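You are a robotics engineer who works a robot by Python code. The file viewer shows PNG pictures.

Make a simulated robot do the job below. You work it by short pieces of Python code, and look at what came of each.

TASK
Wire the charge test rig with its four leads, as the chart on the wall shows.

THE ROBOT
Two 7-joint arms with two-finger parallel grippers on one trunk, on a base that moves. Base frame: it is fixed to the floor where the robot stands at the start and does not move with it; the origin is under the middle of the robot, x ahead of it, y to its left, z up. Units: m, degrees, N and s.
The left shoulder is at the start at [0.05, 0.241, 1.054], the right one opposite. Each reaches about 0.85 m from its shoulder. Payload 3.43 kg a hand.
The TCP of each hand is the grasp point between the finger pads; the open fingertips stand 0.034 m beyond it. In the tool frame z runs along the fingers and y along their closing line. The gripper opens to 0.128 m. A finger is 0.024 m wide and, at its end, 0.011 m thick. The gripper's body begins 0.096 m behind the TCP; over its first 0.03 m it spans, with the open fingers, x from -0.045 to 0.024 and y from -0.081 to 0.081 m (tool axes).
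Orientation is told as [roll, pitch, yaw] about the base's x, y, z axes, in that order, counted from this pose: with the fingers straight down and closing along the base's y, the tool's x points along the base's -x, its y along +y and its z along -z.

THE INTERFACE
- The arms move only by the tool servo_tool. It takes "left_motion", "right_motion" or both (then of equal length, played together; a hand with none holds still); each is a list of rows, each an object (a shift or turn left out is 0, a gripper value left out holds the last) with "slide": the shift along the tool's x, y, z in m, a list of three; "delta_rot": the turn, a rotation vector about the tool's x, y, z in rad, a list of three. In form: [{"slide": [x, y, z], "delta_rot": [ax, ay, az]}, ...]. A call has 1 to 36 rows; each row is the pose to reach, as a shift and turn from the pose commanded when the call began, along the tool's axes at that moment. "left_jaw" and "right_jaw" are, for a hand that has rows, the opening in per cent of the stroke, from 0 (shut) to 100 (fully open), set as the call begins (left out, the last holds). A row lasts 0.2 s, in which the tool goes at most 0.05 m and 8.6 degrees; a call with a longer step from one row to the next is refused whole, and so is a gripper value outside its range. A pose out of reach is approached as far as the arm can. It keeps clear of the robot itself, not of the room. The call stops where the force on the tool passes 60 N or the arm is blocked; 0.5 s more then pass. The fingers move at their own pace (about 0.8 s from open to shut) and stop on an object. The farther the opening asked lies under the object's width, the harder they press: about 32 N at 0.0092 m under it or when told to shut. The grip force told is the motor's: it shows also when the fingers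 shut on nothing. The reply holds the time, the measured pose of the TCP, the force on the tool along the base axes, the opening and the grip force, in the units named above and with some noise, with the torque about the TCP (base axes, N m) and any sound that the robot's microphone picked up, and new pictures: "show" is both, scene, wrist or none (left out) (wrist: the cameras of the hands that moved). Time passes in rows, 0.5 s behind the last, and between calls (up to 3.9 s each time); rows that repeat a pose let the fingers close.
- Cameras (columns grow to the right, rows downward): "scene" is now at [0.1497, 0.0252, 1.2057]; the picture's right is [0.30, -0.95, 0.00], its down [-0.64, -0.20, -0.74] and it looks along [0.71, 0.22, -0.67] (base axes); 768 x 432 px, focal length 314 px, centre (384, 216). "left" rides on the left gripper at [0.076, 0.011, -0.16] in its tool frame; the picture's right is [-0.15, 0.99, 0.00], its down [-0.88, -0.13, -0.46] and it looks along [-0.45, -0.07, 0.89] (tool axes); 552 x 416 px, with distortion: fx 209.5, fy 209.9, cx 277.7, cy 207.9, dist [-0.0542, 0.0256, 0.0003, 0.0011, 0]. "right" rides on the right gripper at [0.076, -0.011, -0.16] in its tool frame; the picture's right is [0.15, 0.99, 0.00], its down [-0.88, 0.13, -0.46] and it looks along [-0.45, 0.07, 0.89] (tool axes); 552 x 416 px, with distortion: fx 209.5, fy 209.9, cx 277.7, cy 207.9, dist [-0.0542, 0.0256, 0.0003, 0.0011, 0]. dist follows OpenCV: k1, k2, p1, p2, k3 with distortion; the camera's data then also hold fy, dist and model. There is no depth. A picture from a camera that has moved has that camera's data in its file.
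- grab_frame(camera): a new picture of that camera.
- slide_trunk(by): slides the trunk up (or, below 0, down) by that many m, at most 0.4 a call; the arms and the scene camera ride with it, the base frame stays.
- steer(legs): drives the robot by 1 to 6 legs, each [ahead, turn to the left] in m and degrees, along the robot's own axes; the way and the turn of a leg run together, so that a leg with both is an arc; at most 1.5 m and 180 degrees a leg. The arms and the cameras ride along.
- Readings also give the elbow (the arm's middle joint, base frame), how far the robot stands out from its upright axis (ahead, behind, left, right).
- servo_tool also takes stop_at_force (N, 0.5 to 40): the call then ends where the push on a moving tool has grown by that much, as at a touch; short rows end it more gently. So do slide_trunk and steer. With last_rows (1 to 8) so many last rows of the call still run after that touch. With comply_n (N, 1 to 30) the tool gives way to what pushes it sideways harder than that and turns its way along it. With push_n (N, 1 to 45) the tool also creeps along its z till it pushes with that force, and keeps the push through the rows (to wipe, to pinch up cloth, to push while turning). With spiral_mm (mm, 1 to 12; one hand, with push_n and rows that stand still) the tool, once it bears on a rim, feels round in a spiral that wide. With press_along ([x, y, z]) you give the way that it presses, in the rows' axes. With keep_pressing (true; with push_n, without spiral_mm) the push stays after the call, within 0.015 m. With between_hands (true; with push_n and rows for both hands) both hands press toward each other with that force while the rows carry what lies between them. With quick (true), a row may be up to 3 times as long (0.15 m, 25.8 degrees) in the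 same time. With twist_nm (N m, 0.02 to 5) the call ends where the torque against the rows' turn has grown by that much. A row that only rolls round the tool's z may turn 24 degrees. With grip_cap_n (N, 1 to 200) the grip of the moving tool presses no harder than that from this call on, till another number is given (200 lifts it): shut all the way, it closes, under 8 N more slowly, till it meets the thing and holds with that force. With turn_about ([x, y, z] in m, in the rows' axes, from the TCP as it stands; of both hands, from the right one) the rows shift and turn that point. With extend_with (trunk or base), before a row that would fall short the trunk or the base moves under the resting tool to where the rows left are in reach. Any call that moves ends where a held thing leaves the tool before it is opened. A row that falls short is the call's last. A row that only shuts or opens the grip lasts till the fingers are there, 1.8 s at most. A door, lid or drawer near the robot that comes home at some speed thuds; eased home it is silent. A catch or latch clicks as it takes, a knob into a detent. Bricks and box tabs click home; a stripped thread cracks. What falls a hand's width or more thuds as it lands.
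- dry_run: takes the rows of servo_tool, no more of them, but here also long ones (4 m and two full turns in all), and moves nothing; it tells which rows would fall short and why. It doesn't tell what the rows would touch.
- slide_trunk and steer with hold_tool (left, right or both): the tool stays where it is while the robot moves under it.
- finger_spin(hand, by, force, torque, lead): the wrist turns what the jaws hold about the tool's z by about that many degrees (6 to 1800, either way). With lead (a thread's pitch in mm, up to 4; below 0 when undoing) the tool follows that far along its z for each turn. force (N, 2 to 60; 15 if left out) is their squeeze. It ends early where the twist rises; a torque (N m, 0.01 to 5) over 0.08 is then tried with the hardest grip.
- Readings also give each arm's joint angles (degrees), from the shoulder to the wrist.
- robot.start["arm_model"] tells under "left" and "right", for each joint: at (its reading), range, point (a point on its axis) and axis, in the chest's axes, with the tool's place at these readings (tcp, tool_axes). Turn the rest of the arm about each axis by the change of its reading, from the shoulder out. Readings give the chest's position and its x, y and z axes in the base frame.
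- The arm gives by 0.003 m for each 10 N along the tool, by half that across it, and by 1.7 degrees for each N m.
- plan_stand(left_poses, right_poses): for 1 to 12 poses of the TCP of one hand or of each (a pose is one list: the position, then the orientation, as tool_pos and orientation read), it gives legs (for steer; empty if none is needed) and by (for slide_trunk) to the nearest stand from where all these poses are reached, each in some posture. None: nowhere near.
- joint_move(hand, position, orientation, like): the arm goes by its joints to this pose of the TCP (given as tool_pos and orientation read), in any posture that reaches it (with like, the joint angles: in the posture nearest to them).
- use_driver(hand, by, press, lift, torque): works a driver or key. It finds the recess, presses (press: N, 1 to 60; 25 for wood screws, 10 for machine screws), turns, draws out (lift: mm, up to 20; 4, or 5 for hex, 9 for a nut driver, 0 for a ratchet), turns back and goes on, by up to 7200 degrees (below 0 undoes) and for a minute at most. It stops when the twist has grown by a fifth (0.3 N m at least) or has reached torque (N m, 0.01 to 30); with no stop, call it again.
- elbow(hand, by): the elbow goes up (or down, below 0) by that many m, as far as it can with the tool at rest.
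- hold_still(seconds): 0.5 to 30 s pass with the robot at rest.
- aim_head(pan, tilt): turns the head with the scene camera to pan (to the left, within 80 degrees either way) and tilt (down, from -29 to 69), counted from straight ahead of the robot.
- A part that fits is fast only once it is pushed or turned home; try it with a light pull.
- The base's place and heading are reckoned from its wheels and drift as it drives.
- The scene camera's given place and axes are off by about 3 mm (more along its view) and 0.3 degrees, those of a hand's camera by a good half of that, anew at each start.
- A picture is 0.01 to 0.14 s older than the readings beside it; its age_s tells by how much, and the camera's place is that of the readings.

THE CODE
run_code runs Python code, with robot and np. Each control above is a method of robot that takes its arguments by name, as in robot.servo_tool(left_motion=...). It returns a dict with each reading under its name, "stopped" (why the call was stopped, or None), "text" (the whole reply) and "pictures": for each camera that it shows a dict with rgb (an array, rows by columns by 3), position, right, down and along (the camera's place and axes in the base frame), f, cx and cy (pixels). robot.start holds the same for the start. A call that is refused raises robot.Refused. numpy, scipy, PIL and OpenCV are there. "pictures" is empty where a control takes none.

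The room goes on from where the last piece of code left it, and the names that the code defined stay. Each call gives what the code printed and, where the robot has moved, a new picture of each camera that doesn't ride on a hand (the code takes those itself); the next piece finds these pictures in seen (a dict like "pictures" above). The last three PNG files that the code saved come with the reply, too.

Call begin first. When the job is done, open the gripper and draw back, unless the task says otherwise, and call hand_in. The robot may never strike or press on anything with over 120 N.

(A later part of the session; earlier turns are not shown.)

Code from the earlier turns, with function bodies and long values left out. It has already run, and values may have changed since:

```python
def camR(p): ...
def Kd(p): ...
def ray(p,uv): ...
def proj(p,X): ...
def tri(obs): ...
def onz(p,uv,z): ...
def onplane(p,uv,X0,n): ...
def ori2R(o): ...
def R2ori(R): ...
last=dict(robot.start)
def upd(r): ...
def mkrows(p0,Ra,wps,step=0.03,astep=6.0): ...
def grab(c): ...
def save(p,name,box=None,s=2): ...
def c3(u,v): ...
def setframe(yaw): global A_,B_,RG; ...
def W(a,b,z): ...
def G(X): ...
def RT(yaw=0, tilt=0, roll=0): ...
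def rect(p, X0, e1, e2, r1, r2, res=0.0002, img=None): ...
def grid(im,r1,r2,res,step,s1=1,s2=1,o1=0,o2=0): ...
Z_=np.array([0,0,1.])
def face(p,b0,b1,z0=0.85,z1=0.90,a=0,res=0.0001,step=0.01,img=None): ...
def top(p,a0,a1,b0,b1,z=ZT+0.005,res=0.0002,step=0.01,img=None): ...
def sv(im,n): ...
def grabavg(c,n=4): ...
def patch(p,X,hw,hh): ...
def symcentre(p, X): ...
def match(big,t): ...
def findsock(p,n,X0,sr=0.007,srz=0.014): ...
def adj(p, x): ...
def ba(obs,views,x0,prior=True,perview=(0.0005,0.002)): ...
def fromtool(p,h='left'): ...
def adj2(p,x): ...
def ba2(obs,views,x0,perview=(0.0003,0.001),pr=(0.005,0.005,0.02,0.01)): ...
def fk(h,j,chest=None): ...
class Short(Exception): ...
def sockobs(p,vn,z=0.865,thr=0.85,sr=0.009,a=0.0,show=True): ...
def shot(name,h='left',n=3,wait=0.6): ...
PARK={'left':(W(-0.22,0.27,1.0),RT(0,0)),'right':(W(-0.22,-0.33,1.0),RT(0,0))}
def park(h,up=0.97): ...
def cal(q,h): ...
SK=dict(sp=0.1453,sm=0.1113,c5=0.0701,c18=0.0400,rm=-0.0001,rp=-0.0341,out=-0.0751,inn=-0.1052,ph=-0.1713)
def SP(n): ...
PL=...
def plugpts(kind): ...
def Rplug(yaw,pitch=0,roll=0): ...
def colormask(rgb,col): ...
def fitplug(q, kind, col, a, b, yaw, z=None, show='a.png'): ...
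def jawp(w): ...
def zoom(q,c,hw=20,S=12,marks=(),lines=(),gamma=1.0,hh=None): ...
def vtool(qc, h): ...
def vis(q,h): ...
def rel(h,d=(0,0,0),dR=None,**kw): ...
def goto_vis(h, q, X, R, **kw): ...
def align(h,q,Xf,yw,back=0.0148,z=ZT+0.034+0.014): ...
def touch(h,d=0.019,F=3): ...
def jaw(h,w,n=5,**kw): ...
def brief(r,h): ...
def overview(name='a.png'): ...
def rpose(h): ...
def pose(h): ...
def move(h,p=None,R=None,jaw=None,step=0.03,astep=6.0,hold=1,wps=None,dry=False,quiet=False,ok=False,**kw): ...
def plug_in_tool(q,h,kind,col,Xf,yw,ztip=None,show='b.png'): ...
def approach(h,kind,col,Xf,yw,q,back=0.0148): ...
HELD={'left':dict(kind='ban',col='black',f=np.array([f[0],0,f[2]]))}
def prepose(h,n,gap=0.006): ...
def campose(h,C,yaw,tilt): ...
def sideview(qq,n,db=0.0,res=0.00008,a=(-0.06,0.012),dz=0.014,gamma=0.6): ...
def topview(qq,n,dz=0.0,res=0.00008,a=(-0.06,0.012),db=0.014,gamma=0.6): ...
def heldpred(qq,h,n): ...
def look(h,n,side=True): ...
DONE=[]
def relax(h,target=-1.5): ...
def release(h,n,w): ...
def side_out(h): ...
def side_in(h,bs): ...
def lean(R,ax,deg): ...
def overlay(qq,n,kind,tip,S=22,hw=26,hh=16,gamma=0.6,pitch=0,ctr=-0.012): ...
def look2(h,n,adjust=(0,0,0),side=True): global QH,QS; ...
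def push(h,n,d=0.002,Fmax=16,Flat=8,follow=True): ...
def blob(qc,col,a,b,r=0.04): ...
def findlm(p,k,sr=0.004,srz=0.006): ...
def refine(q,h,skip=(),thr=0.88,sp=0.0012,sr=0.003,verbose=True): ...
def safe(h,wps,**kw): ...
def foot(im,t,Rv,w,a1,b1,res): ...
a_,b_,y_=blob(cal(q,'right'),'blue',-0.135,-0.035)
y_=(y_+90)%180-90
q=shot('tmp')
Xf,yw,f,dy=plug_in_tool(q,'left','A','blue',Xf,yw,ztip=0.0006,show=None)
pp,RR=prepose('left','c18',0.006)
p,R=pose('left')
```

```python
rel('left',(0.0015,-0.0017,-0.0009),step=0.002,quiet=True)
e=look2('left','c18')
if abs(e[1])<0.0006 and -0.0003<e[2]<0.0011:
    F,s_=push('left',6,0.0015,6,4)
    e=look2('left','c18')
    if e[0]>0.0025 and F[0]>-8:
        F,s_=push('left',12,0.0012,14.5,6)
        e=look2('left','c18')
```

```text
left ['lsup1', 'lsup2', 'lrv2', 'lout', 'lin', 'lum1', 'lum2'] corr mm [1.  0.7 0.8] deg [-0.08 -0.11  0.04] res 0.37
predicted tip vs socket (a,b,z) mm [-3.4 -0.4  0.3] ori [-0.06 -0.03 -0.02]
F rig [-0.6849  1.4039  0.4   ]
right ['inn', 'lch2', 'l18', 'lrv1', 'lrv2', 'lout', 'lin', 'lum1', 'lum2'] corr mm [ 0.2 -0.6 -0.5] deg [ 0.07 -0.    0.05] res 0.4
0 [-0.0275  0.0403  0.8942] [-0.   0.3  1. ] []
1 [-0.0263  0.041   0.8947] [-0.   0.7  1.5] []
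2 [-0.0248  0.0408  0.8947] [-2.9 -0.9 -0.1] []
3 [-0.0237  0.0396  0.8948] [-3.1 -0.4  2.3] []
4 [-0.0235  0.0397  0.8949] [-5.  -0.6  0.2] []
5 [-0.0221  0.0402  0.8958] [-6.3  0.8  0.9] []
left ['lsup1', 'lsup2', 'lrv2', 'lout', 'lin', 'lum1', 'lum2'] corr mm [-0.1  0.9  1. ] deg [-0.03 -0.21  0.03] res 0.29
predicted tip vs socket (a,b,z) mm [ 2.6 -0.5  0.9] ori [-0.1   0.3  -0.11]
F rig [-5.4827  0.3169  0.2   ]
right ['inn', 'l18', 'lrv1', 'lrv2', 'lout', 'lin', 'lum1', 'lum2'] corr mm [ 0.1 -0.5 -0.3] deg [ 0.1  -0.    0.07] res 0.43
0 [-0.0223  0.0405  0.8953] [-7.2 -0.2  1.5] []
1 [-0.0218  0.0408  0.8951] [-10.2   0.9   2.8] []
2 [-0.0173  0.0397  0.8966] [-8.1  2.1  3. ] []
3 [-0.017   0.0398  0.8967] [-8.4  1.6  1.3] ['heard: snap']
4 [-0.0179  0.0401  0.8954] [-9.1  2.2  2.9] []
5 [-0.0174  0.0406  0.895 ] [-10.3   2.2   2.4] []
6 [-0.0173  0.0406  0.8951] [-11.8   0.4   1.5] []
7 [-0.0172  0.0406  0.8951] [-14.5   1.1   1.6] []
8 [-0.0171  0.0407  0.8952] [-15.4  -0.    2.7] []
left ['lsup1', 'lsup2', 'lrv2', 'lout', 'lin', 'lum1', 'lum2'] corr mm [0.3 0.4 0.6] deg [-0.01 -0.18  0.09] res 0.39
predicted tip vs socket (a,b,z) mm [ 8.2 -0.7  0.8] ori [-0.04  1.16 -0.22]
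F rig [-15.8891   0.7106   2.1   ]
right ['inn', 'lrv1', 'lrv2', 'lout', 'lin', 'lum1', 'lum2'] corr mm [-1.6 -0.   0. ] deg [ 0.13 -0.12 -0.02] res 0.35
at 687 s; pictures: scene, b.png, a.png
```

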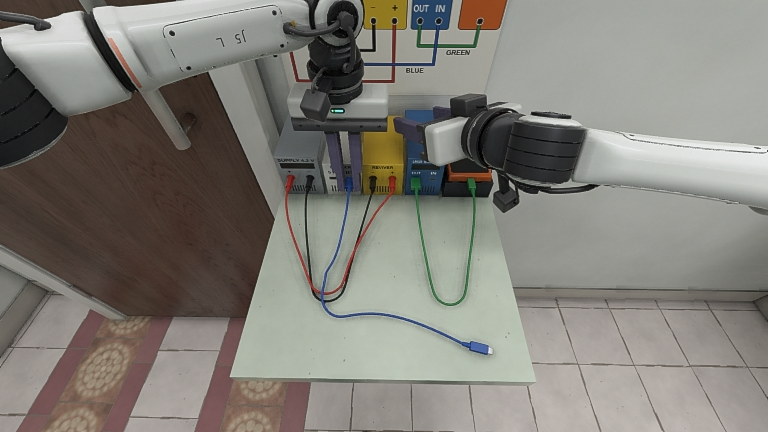

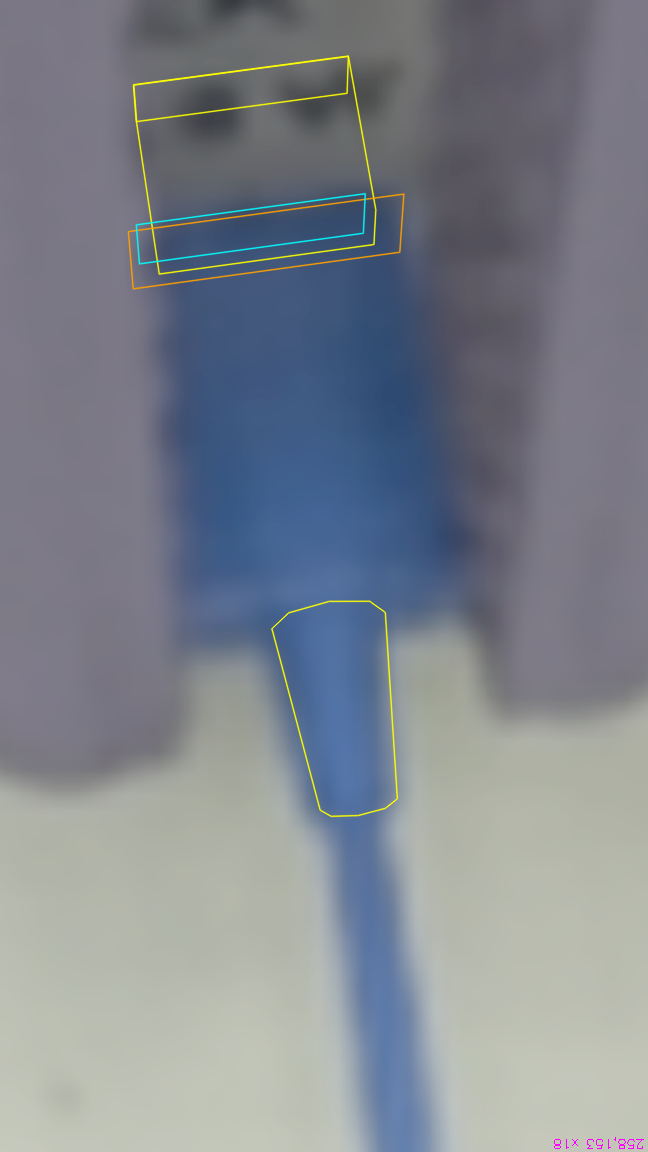

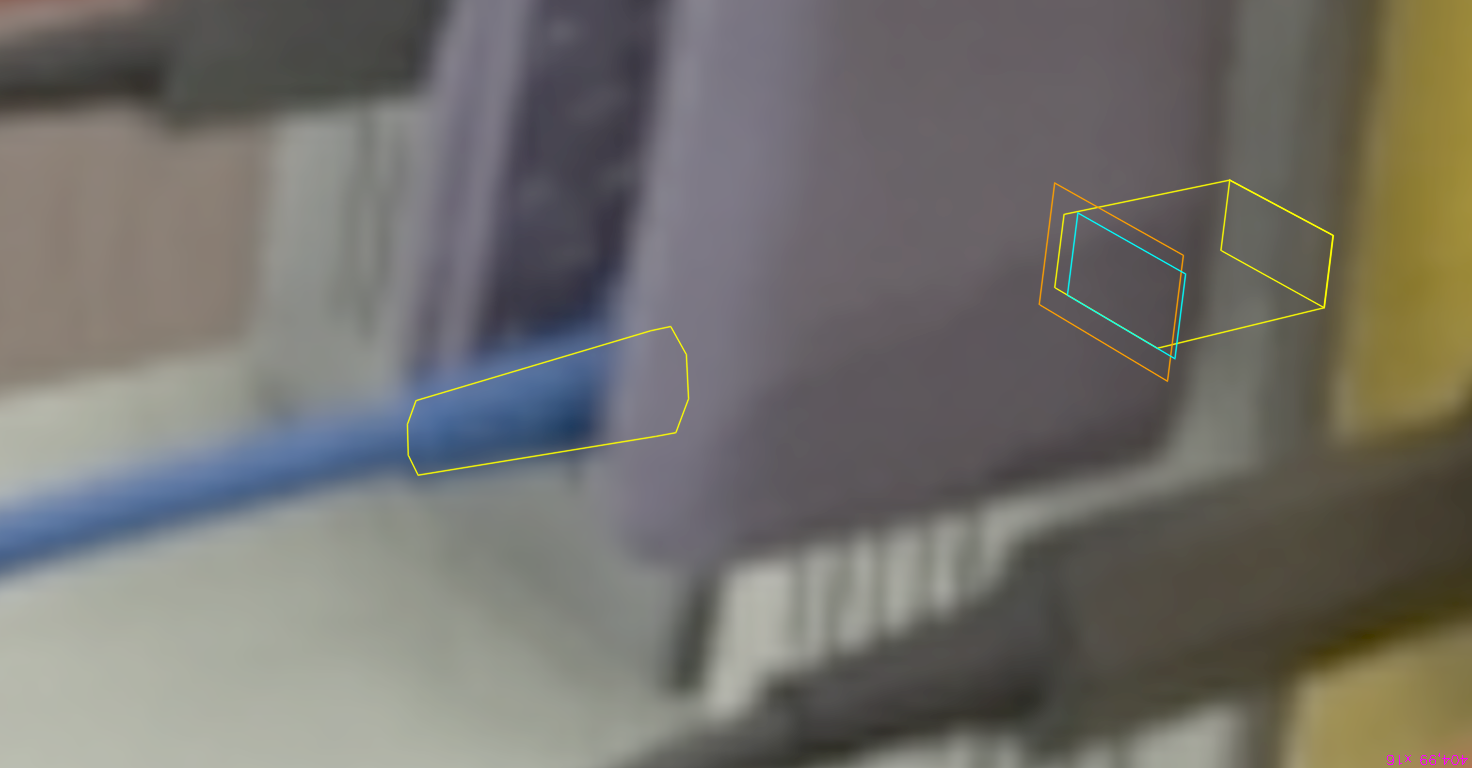

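```python
release('left','c18',0.021)
rel('left',(-0.02,0.02,0.04))
QS=refine(shot('tmp2','right'),'right',skip=DONE)
sv(np.ascontiguousarray(overlay(QS,'c18','A',(0.0095,0,0),S=12,hw=50,hh=26,ctr=-0.02)),'c.png')
print(DONE)
```

```text
relax [-5.1  0.1  0.4] [-6.9 -0.4 -0.6]
relax [-1.9 -0.1 -0.1] [-4.4 -0.  -1.1]
relax [-1.  -0.  -0.2] [-2.8  0.2 -0.9]
t 692.0 left G [-0.017   0.0406  0.8948] ori [0.1, -0.4, 13.9] F [0.1, -0.1, -0.5] T [0.01, -0.01, 0.01] w 0.0211 gf 0.1
   > stops so far: 1, the hardest at 68 N
t 693.8 left G [-0.0201  0.0404  0.9236] ori [0.0, -0.4, 13.9] F [-0.3, 0.1, 0.1] T [-0.02, 0.0, -0.02] w 0.0211 gf 0.0
   > stops so far: 1, the hardest at 68 N
t 694.7 left G [-0.0403  0.0603  0.9643] ori [0.0, -0.4, 13.9] F [0.3, 0.4, 0.4] T [-0.01, 0.05, -0.05] w 0.0211 gf 0.1
   > stops so far: 1, the hardest at 68 N
right ['inn', 'lsup1', 'lsup2', 'lch1', 'lch2', 'l5w', 'l18', 'lrv1', 'lrv2', 'lout', 'lin', 'lum1', 'lum2'] corr mm [-0.4 -0.4 -0.2] deg [0.13 0.01 0.02] res 0.38
['sm', 'sp', 'ph', 'out', 'rm', 'rp', 'c18']
at 695 s; pictures: scene, c.png
```

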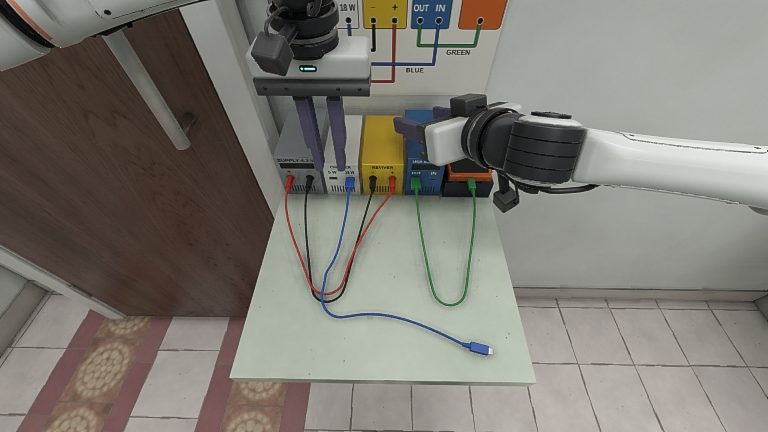

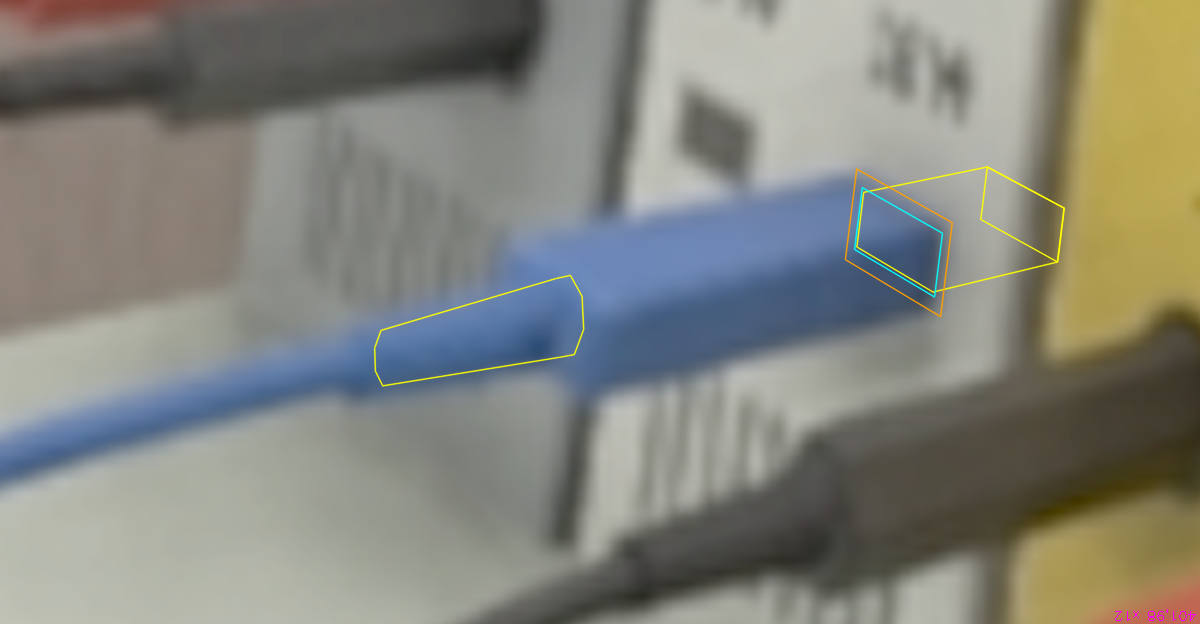

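```python
print(G(PARK['left'][0]),G(PARK['right'][0]))
p,R=pose('left')
safe('left',[(W(-0.10,0.09,1.0),R),PARK['left']],quiet=False,step=0.03)
p,R=pose('right')
safe('right',[(p+np.array([0,0,0.04])-B_*0.02,R),(W(-0.08,-0.16,1.02),RT(10,30)),PARK['right']])
q=overview('a.png')
```

```text
[-0.2229  0.2708  1.    ] [-0.225  -0.3292  1.    ]
every row is in reach
t 698.1 left G [-0.2227  0.2717  1.0016] ori [0.0, -0.4, 13.8] F [0.4, 0.5, 0.1] T [-0.01, 0.03, 0.0] w 0.0211 gf 0.0
   > stops so far: 1, the hardest at 68 N
every row is in reach
t 702.0 right G [-0.2264 -0.3298  1.0004] ori [-0.2, 0.1, 13.8] F [-0.8, 0.4, 0.0] T [0.0, 0.02, -0.03] w 0.0639 gf 0.1
   > stops so far: 1, the hardest at 68 N
at 702 s; pictures: scene, a.png
```

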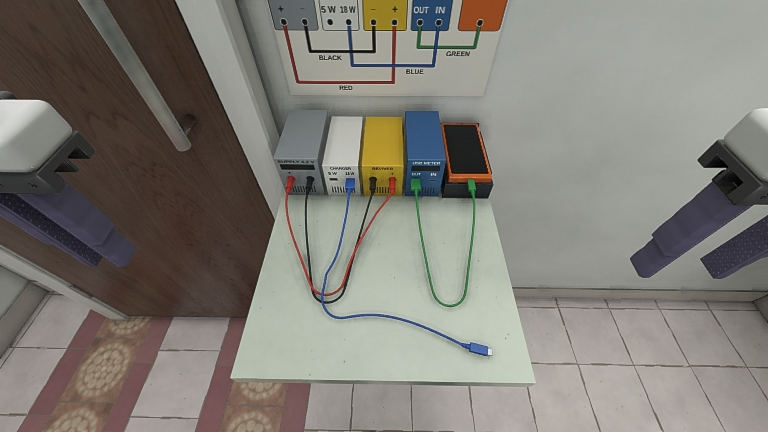

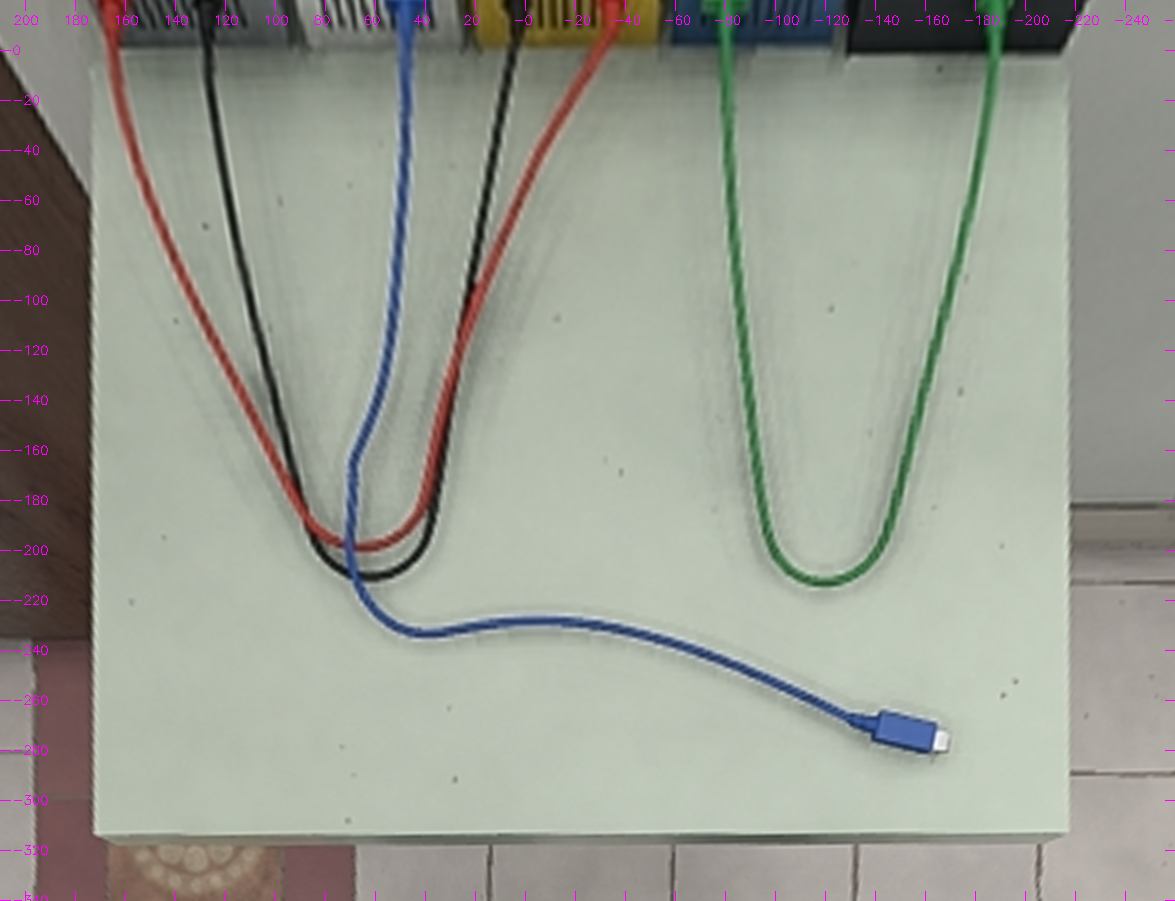

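```python
print(PL)
h='right'
wps=[(W(-0.26,-0.22,0.97),RT(-50,0)),(W(-0.273,-0.149,0.93),RT(-102,0)),(W(-0.273,-0.149,0.895),RT(-102,0))]
r=move(h,wps=wps,dry=True)
if 'every row' in r['text']:
    move(h,wps=wps,jaw=jawp(0.024))
    q=shot('tmp',h)
    Xf,yw=fitplug(cal(q,h),'C','blue',-0.273,-0.152,-102)
    sv(q['rgb'],'b.png')
    print(last['right_joints'] if 'right_joints' in last else [k for k in last])
```

```text
{'ban': {'L': 0.024, 'w': 0.0102, 'h': 0.009, 'pin': 0.016, 'pw': 0.004, 'ph': 0.004}, 'A': {'L': 0.022, 'w': 0.015, 'h': 0.0075, 'pin': 0.0095, 'pw': 0.012, 'ph': 0.0045}, 'C': {'L': 0.022, 'w': 0.0115, 'h': 0.0065, 'pin': 0.0066, 'pw': 0.0083, 'ph': 0.0025}}
every row is in reach
t 706.3 right G [-0.2732 -0.148   0.8936] ori [-0.1, -0.3, -88.3] F [0.0, -0.3, 0.0] T [0.02, -0.01, 0.0] w 0.0237 gf 0.0
   > stops so far: 1, the hardest at 68 N
plug front [-0.2751 -0.1593  0.8237] yaw -103.0 centre [-0.2726 -0.1486  0.8237]
['stopped', 'text', 'time_s', 'left_tool_pos', 'left_orientation', 'left_ft_force', 'left_torque', 'left_width', 'left_finger_force', 'left_joint angles', 'left_elbow', 'right_tool_pos', 'right_orientation', 'right_ft_force', 'right_torque', 'right_width', 'right_finger_force', 'right_joint angles', 'right_elbow', 'trunk travel left (down, up)', 'robot x, y, heading', 'stands out', 'chest position', 'chest axes', 'head pan, tilt', 'pictures', 'arm_model', "right joints allow a turn about the tool's z of", "left joints allow a turn about the tool's z of", 'taken', 'left hand out of reach, approached as far as the arm can', 'left_mean force', 'right_mean force', 'stopped in row 4 (left hand)', 'stopped in row 17 (left hand)', 'stopped in row 20 (left hand)', 'stopped in row 12 (left hand)', 'heard', 'stopped in row 21 (right hand)', 'stopped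 in row 22 (right hand)', 'stopped in row 20 (right hand)', 'stopped in row 23 (right hand)', 'stopped in row 22 (left hand)', 'stops so far', 'stopped in row 13 (left hand)', 'stopped in row 13 (right hand)', 'stopped in row 17 (right hand)', 'stopped in row 12 (right hand)', 'stopped in row 19 (left hand)']
at 707 s; pictures: scene, a.png, b.png
```

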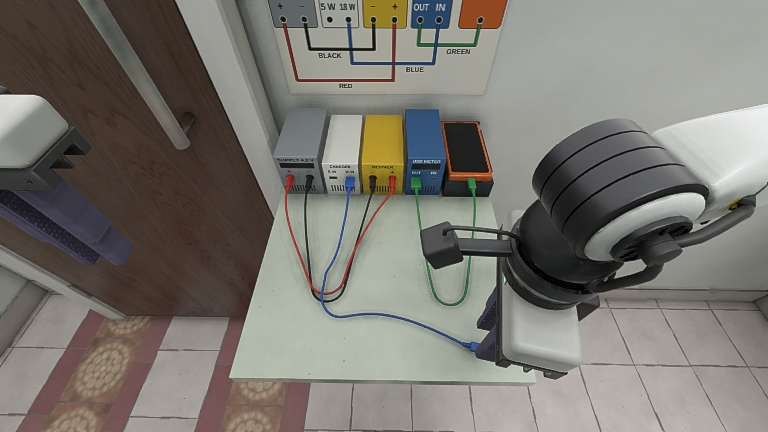

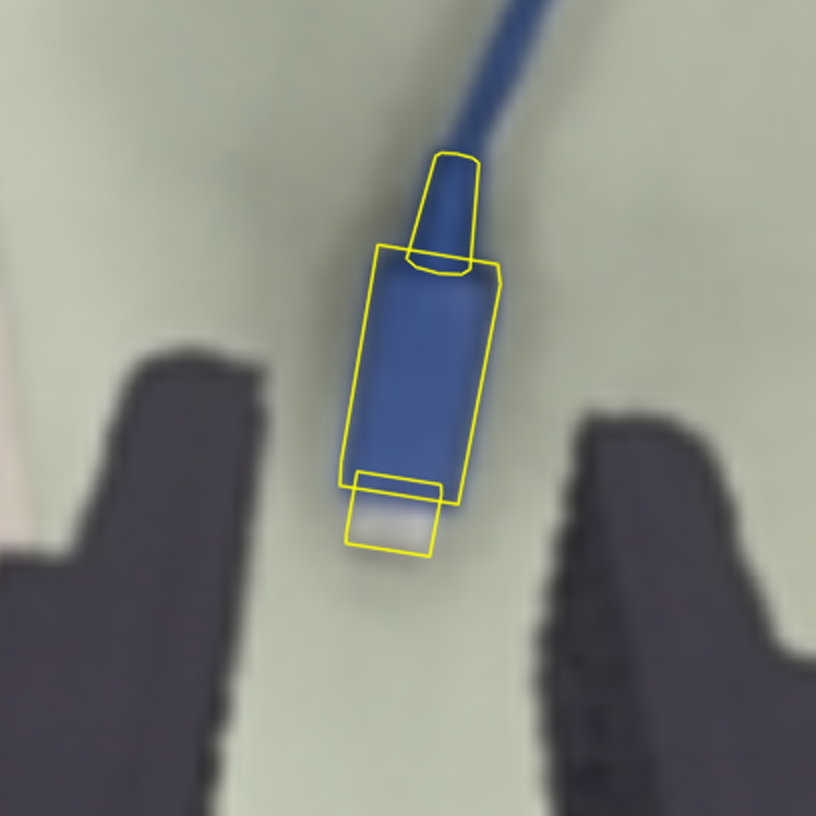

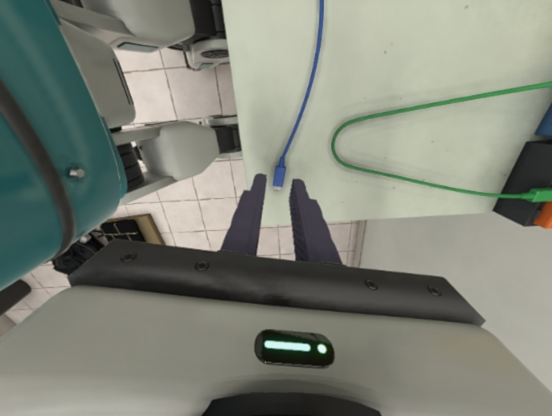

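```python
Xf,yw=approach(h,'C','blue',Xf,yw,q,back=0.0145)
rel(h,(0,0,0.0005))
q=shot('tmp',h);Xf,yw,f,dy=plug_in_tool(q,h,'C','blue',Xf,yw,ztip=0.0005)
```

```text
plug front [-0.2742 -0.1579  0.8237] yaw -103.6 centre [-0.2717 -0.1473  0.8237]
  front in tool [-0.0136 -0.0004  0.0416] dyaw -0.6
t 712.9 right G [-0.2687 -0.1464  0.854 ] ori [0.2, 0.3, -89.2] F [-0.7, 0.2, 0.3] T [-0.03, 0.0, 0.0] w 0.0237 gf 0.1
   > stops so far: 1, the hardest at 68 N
   > stopped in row 19 (right hand): the force on the tool changed by as much as was asked; the commanded pose now lies on the row's line, as far along as the tool got
t 713.4 right G [-0.2713 -0.1446  0.8541] ori [0.2, 0.4, -89.2] F [0.2, 0.2, 0.1] T [0.05, 0.01, -0.02] w 0.0237 gf 0.1
   > stops so far: 1, the hardest at 68 N
plug front [-0.275  -0.1593  0.8224] yaw -103.7 centre [-0.2724 -0.1486  0.8224]
  front in tool [-0.0146 -0.0011  0.0312] dyaw -0.6
at 714 s; pictures: scene, b.png
```

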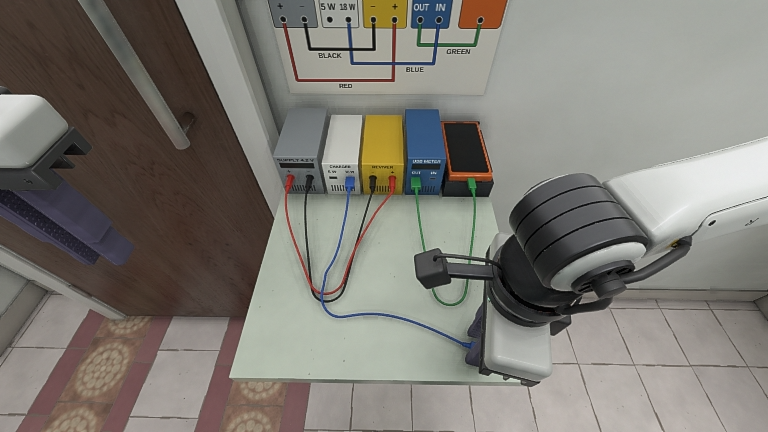

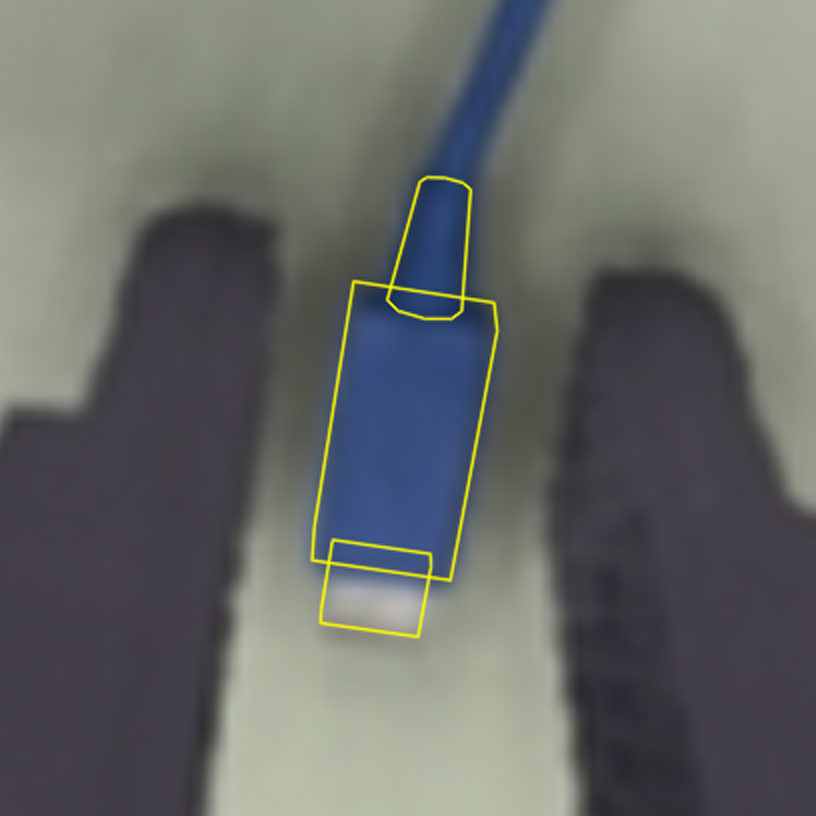

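```python
jaw(h,0)
HELD[h]=dict(kind='C',col='blue',f=np.array([f[0]-0.0003,0,f[2]]))
rel(h,(0,0,0.02),step=0.008)
q=shot('tmp',h);sv(q['rgb'],'b.png')
wps=[(W(-0.25,-0.135,0.91),RT(-75,0)),(W(-0.20,-0.125,0.93),RT(-40,0)),(W(-0.13,-0.115,0.93),RT(-10,0))]
safe(h,wps,step=0.015,astep=5)
q=shot('tmp',h);sv(q['rgb'],'a.png')
```

```text
t 715.6 right G [-0.2713 -0.1444  0.8541] ori [0.2, 0.3, -89.2] F [-0.1, 0.3, 0.0] T [0.02, -0.05, -0.02] w 0.0109 gf 32.1
   > stops so far: 1, the hardest at 68 N
t 716.6 right G [-0.2701 -0.145   0.8746] ori [0.2, 0.4, -89.2] F [0.2, 0.4, 0.0] T [-0.01, -0.05, 0.0] w 0.0109 gf 31.8
   > stops so far: 1, the hardest at 68 N
every row is in reach
t 721.7 right G [-0.1294 -0.1156  0.929 ] ori [-0.2, 0.0, 3.8] F [0.4, 0.2, 0.2] T [-0.02, -0.01, -0.04] w 0.011 gf 31.6
   > stops so far: 1, the hardest at 68 N
at 722 s; pictures: scene, b.png, a.png
```

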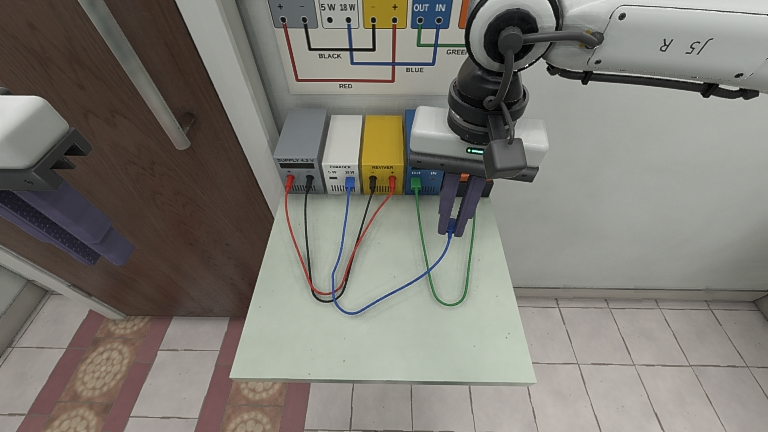

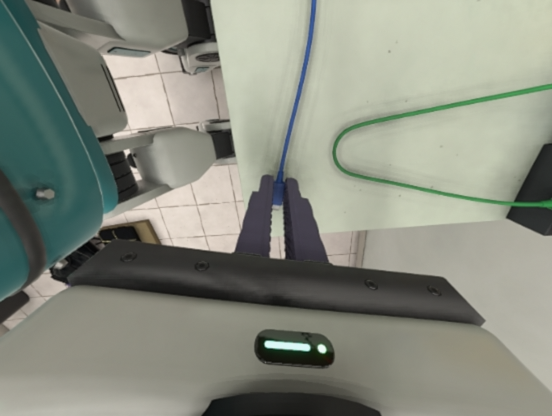

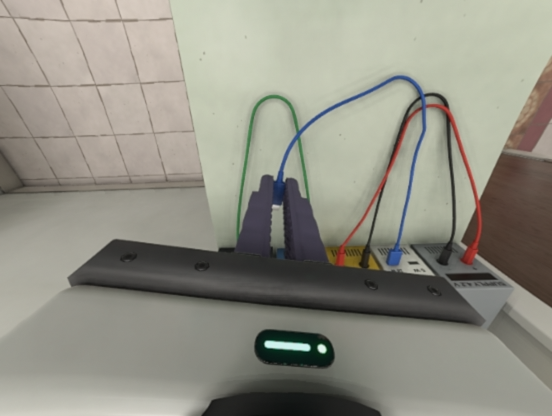

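```python
p,R=prepose(h,'inn',0.022);print(G(p),SK)
safe(h,[(p+np.array([0,0,0.025])-A_*0.02,R)],step=0.015)
move(h,p,R,step=0.006,stop_at_force=4)
p,R=prepose(h,'inn',0.009)
move(h,p,R,step=0.003,stop_at_force=4)
e=look2(h,'inn',side=False)
```

```text
[-0.0431 -0.1048  0.8947] {'sp': 0.1453, 'sm': 0.1113, 'c5': 0.0701, 'c18': 0.04, 'rm': -0.0001, 'rp': -0.0341, 'out': -0.0751, 'inn': -0.1052, 'ph': -0.1713}
every row is in reach
t 723.8 right G [-0.0636 -0.1069  0.9186] ori [0.1, 0.2, 13.6] F [-0.2, 0.1, -0.4] T [-0.02, 0.0, 0.0] w 0.011 gf 32.3
   > stops so far: 1, the hardest at 68 N
t 725.6 right G [-0.0433 -0.1044  0.8946] ori [0.1, 0.2, 13.6] F [-1.4, 0.1, -0.3] T [-0.02, 0.0, 0.03] w 0.0109 gf 32.3
   > stops so far: 1, the hardest at 68 N
t 726.9 right G [-0.0285 -0.1056  0.8946] ori [0.1, 0.2, 13.6] F [0.3, 1.2, 0.0] T [0.03, -0.04, -0.02] w 0.0109 gf 31.9
   > stops so far: 1, the hardest at 68 N
right ['c5', 'lsup2', 'lch1', 'lch2', 'l5w', 'l18', 'lrv1', 'lrv2'] corr mm [ 0.1 -0.5 -0.4] deg [ 0.03 -0.1   0.1 ] res 0.43
predicted tip vs socket (a,b,z) mm [-9.  -1.  -0.6] ori [ 0.05  0.14 -0.28]
F rig [ 0.3629  0.2198 -0.4   ]
at 728 s; pictures: scene, b.png
```

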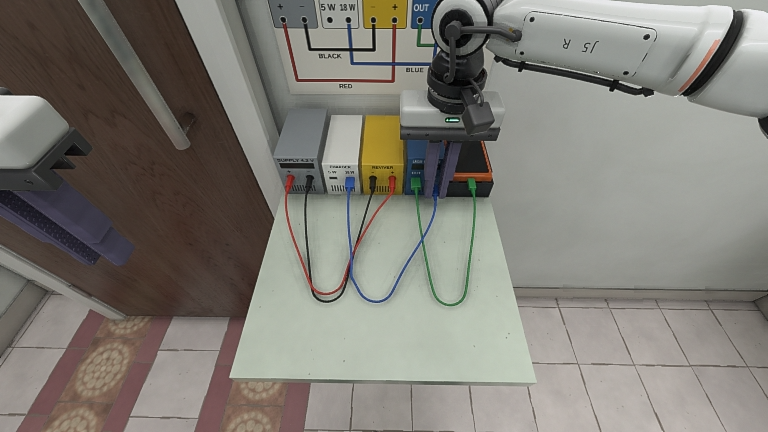

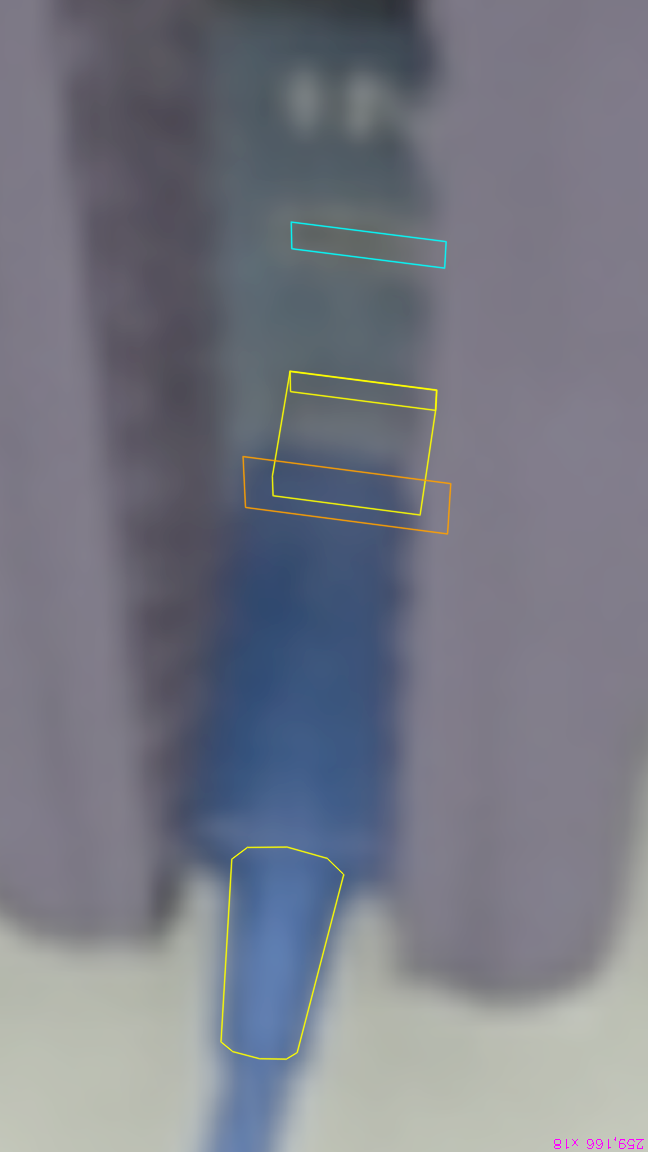

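```python
safe('left',[(W(-0.17,0.14,1.01),RT(-10,25)),(W(-0.07,0.07,0.99),RT(-25,62))],step=0.025,astep=6)
safe('left',[(W(0.03,0.03,0.962),RT(-25,64))],step=0.008,stop_at_force=5)
e=look2(h,'inn')
```

```text
every row is in reach
t 730.7 left G [-0.0679  0.0715  0.991 ] ori [0.6, -62.2, -11.5] F [0.1, -0.1, -0.5] T [-0.03, 0.02, 0.01] w 0.0211 gf 0.1
   > stops so far: 1, the hardest at 68 N
every row is in reach
t 735.6 left G [0.0312 0.031  0.9625] ori [0.7, -64.3, -11.6] F [-0.2, 0.5, 0.3] T [-0.02, 0.02, -0.03] w 0.0211 gf 0.0
   > stops so far: 1, the hardest at 68 N
right ['c5', 'lsup2', 'lch1', 'lch2', 'l5w', 'l18', 'lrv1', 'lrv2'] corr mm [ 0.3 -0.5 -0.4] deg [ 0.01 -0.08  0.08] res 0.41
predicted tip vs socket (a,b,z) mm [-8.7 -0.9 -0.3] ori [ 0.06  0.12 -0.26]
F rig [ 0.1925  0.3646 -0.2   ]
left ['c5', 'lsup1', 'lsup2', 'lch1', 'lch2', 'l5w', 'l18', 'lrv1', 'lrv2', 'lout', 'lin', 'lum1', 'lum2'] corr mm [-0.2  0.3  0.9] deg [ 0.03 -0.    0.05] res 0.39
at 736 s; pictures: scene, b.png, a.png
```

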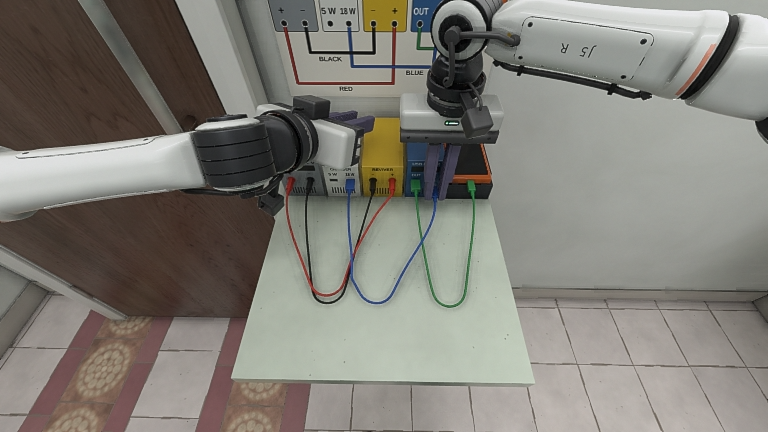

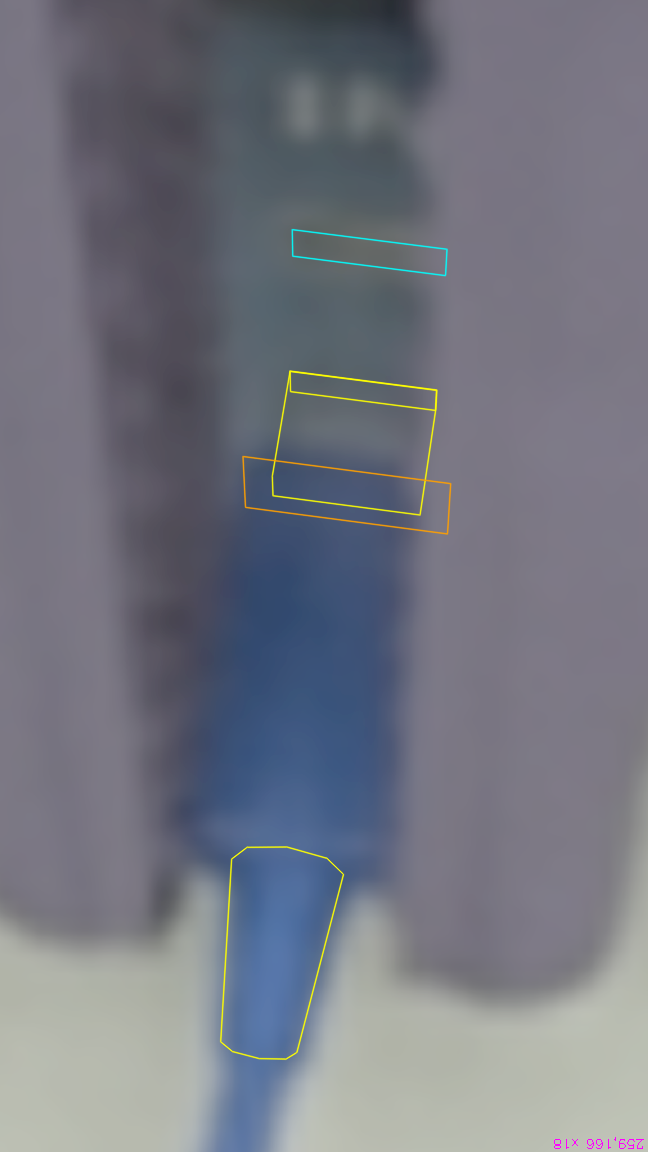

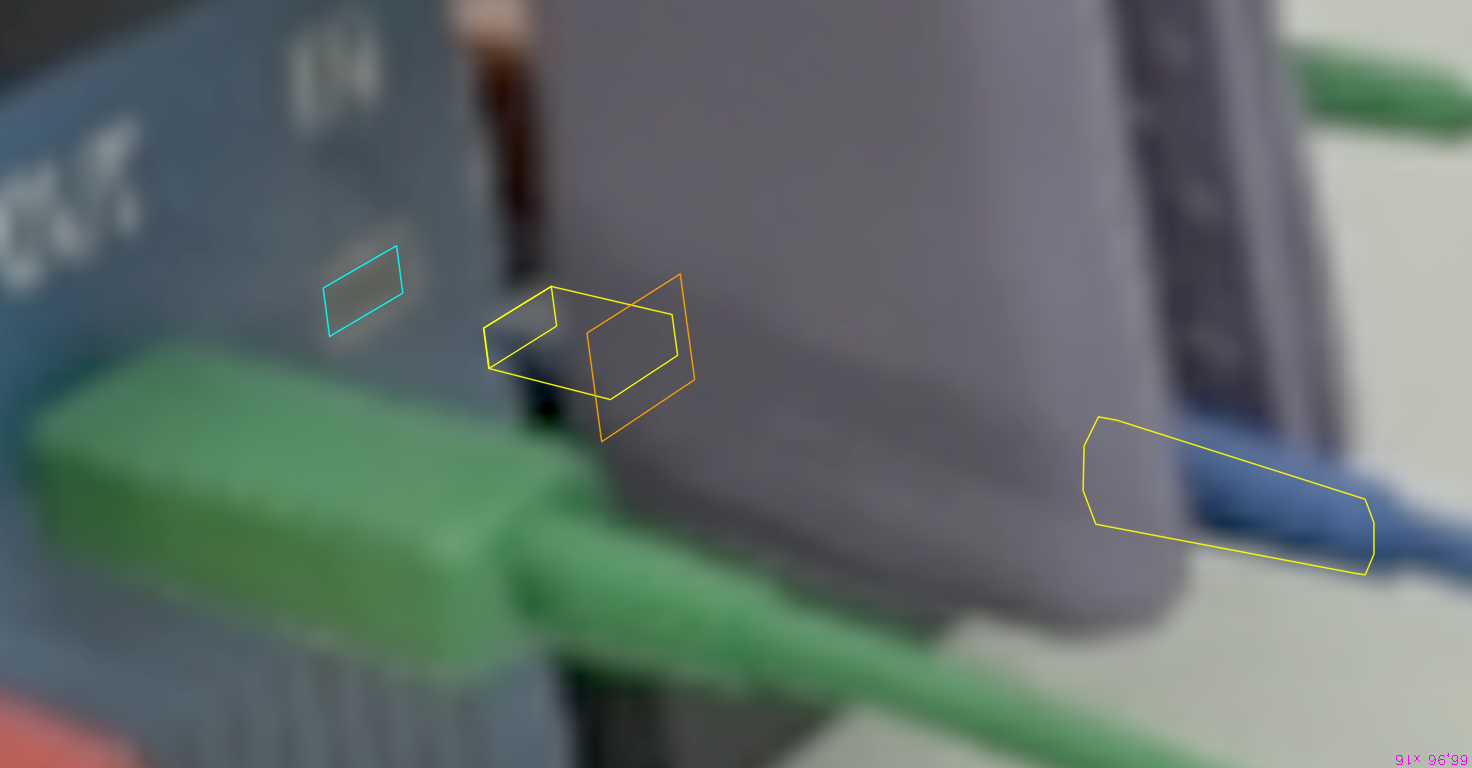

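```python
rel(h,(0.0055,0.0008,0.0),step=0.0015,hold=3,stop_at_force=4)
e=look2(h,'inn')
```

```text
t 737.8 right G [-0.0247 -0.1034  0.8938] ori [0.1, 0.2, 13.6] F [0.0, -0.3, 0.3] T [0.01, 0.0, 0.04] w 0.0109 gf 32.0
   > stops so far: 1, the hardest at 68 N
right ['c5', 'lsup2', 'lch1', 'lch2', 'l5w', 'l18', 'lrv1', 'lrv2'] corr mm [ 0.  -0.1 -0.3] deg [ 0.   -0.03  0.08] res 0.5
predicted tip vs socket (a,b,z) mm [-3.3  0.4 -0.6] ori [ 0.12  0.12 -0.24]
F rig [-0.0222 -0.5094  0.2   ]
left ['c5', 'lsup1', 'lsup2', 'lch1', 'lch2', 'l5w', 'l18', 'lrv1', 'lrv2', 'lout', 'lin', 'lum1'] corr mm [-0.2  0.3  0.9] deg [ 0.   -0.02  0.04] res 0.41
at 738 s; pictures: scene, b.png, a.png
```

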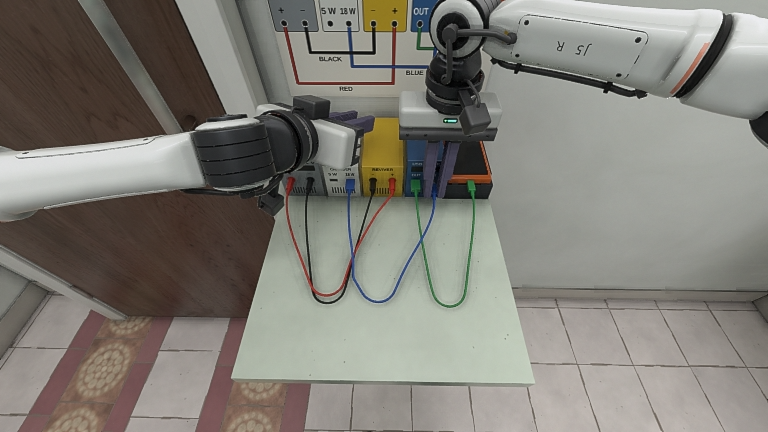

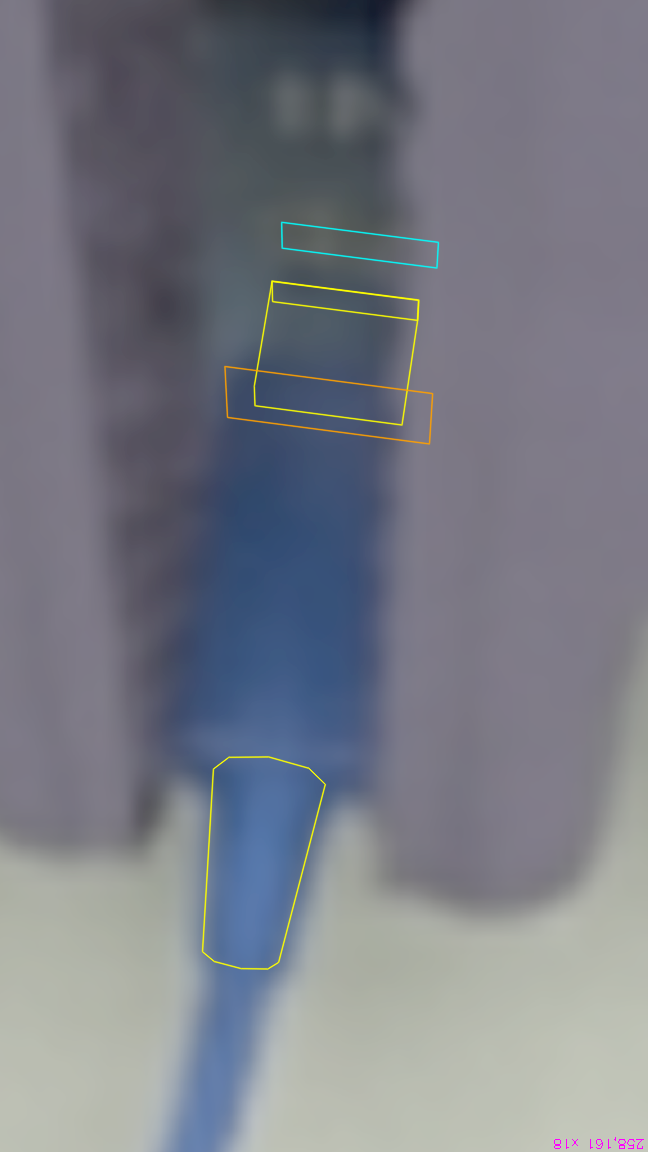

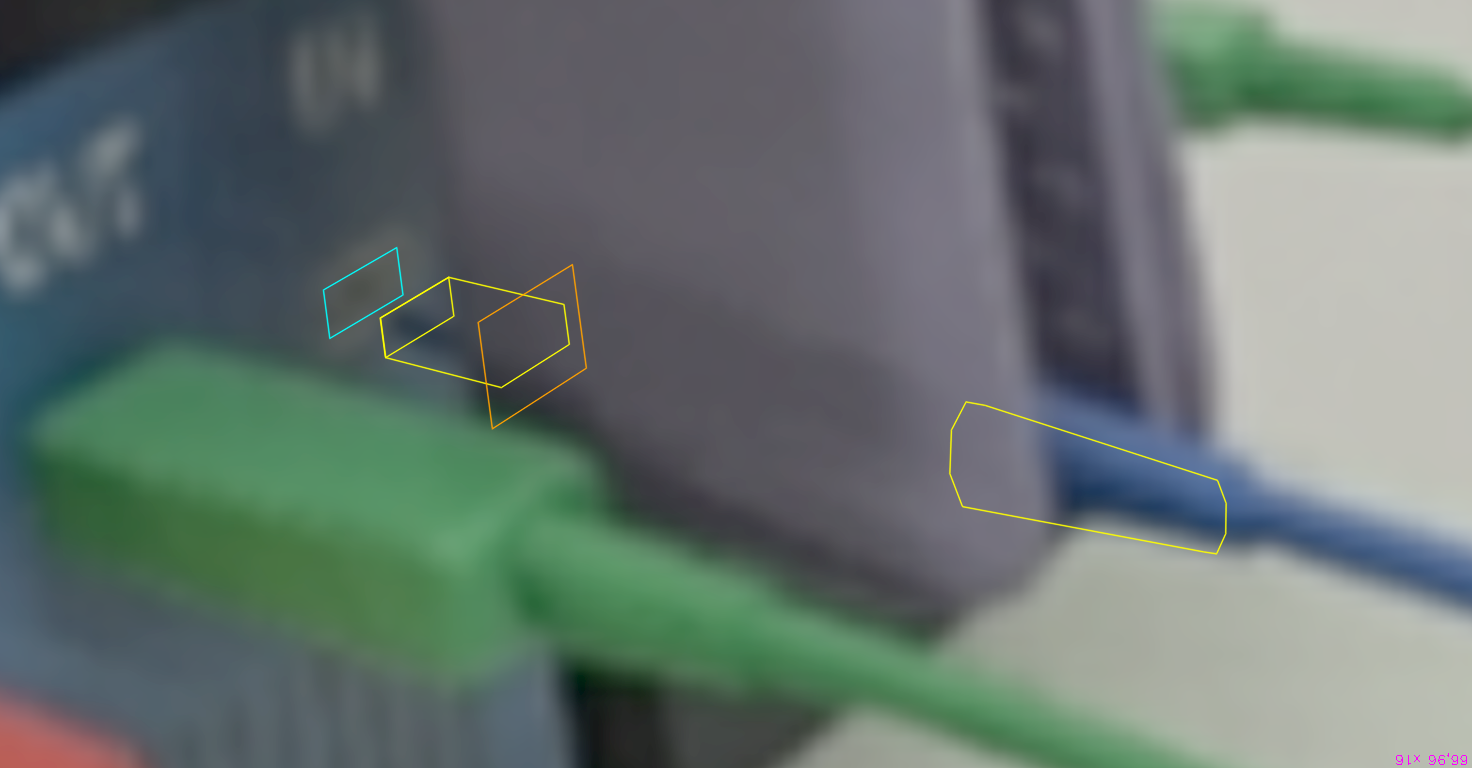

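```python
F,snap=push(h,6,0.0015,6,4)
e=look2(h,'inn')
```

```text
0 [-0.0229 -0.1037  0.8941] [-0.7 -0.6  1. ] []
1 [-0.0214 -0.1036  0.8967] [-2.2  0.4 -1.2] []
2 [-0.0206 -0.1044  0.8956] [-4.4 -0.5  1.3] []
3 [-0.0199 -0.1046  0.8945] [-6.2 -0.8  2. ] []
right ['c5', 'lsup2', 'lch1', 'lch2', 'l5w', 'l18', 'lrv1', 'lrv2'] corr mm [-0.5 -0.3 -0. ] deg [ 0.02 -0.06 -0.15] res 0.38
predicted tip vs socket (a,b,z) mm [ 0.8  0.3 -0.2] ori [0.02 0.25 0.16]
F rig [-5.2833 -0.9677  2.3   ]
left ['c5', 'lsup1', 'lsup2', 'lch1', 'lch2', 'l5w', 'l18', 'lrv1', 'lrv2', 'lum1'] corr mm [-0.4  0.3  1. ] deg [-0.01 -0.01  0.06] res 0.38
at 744 s; pictures: scene, b.png, a.png
```

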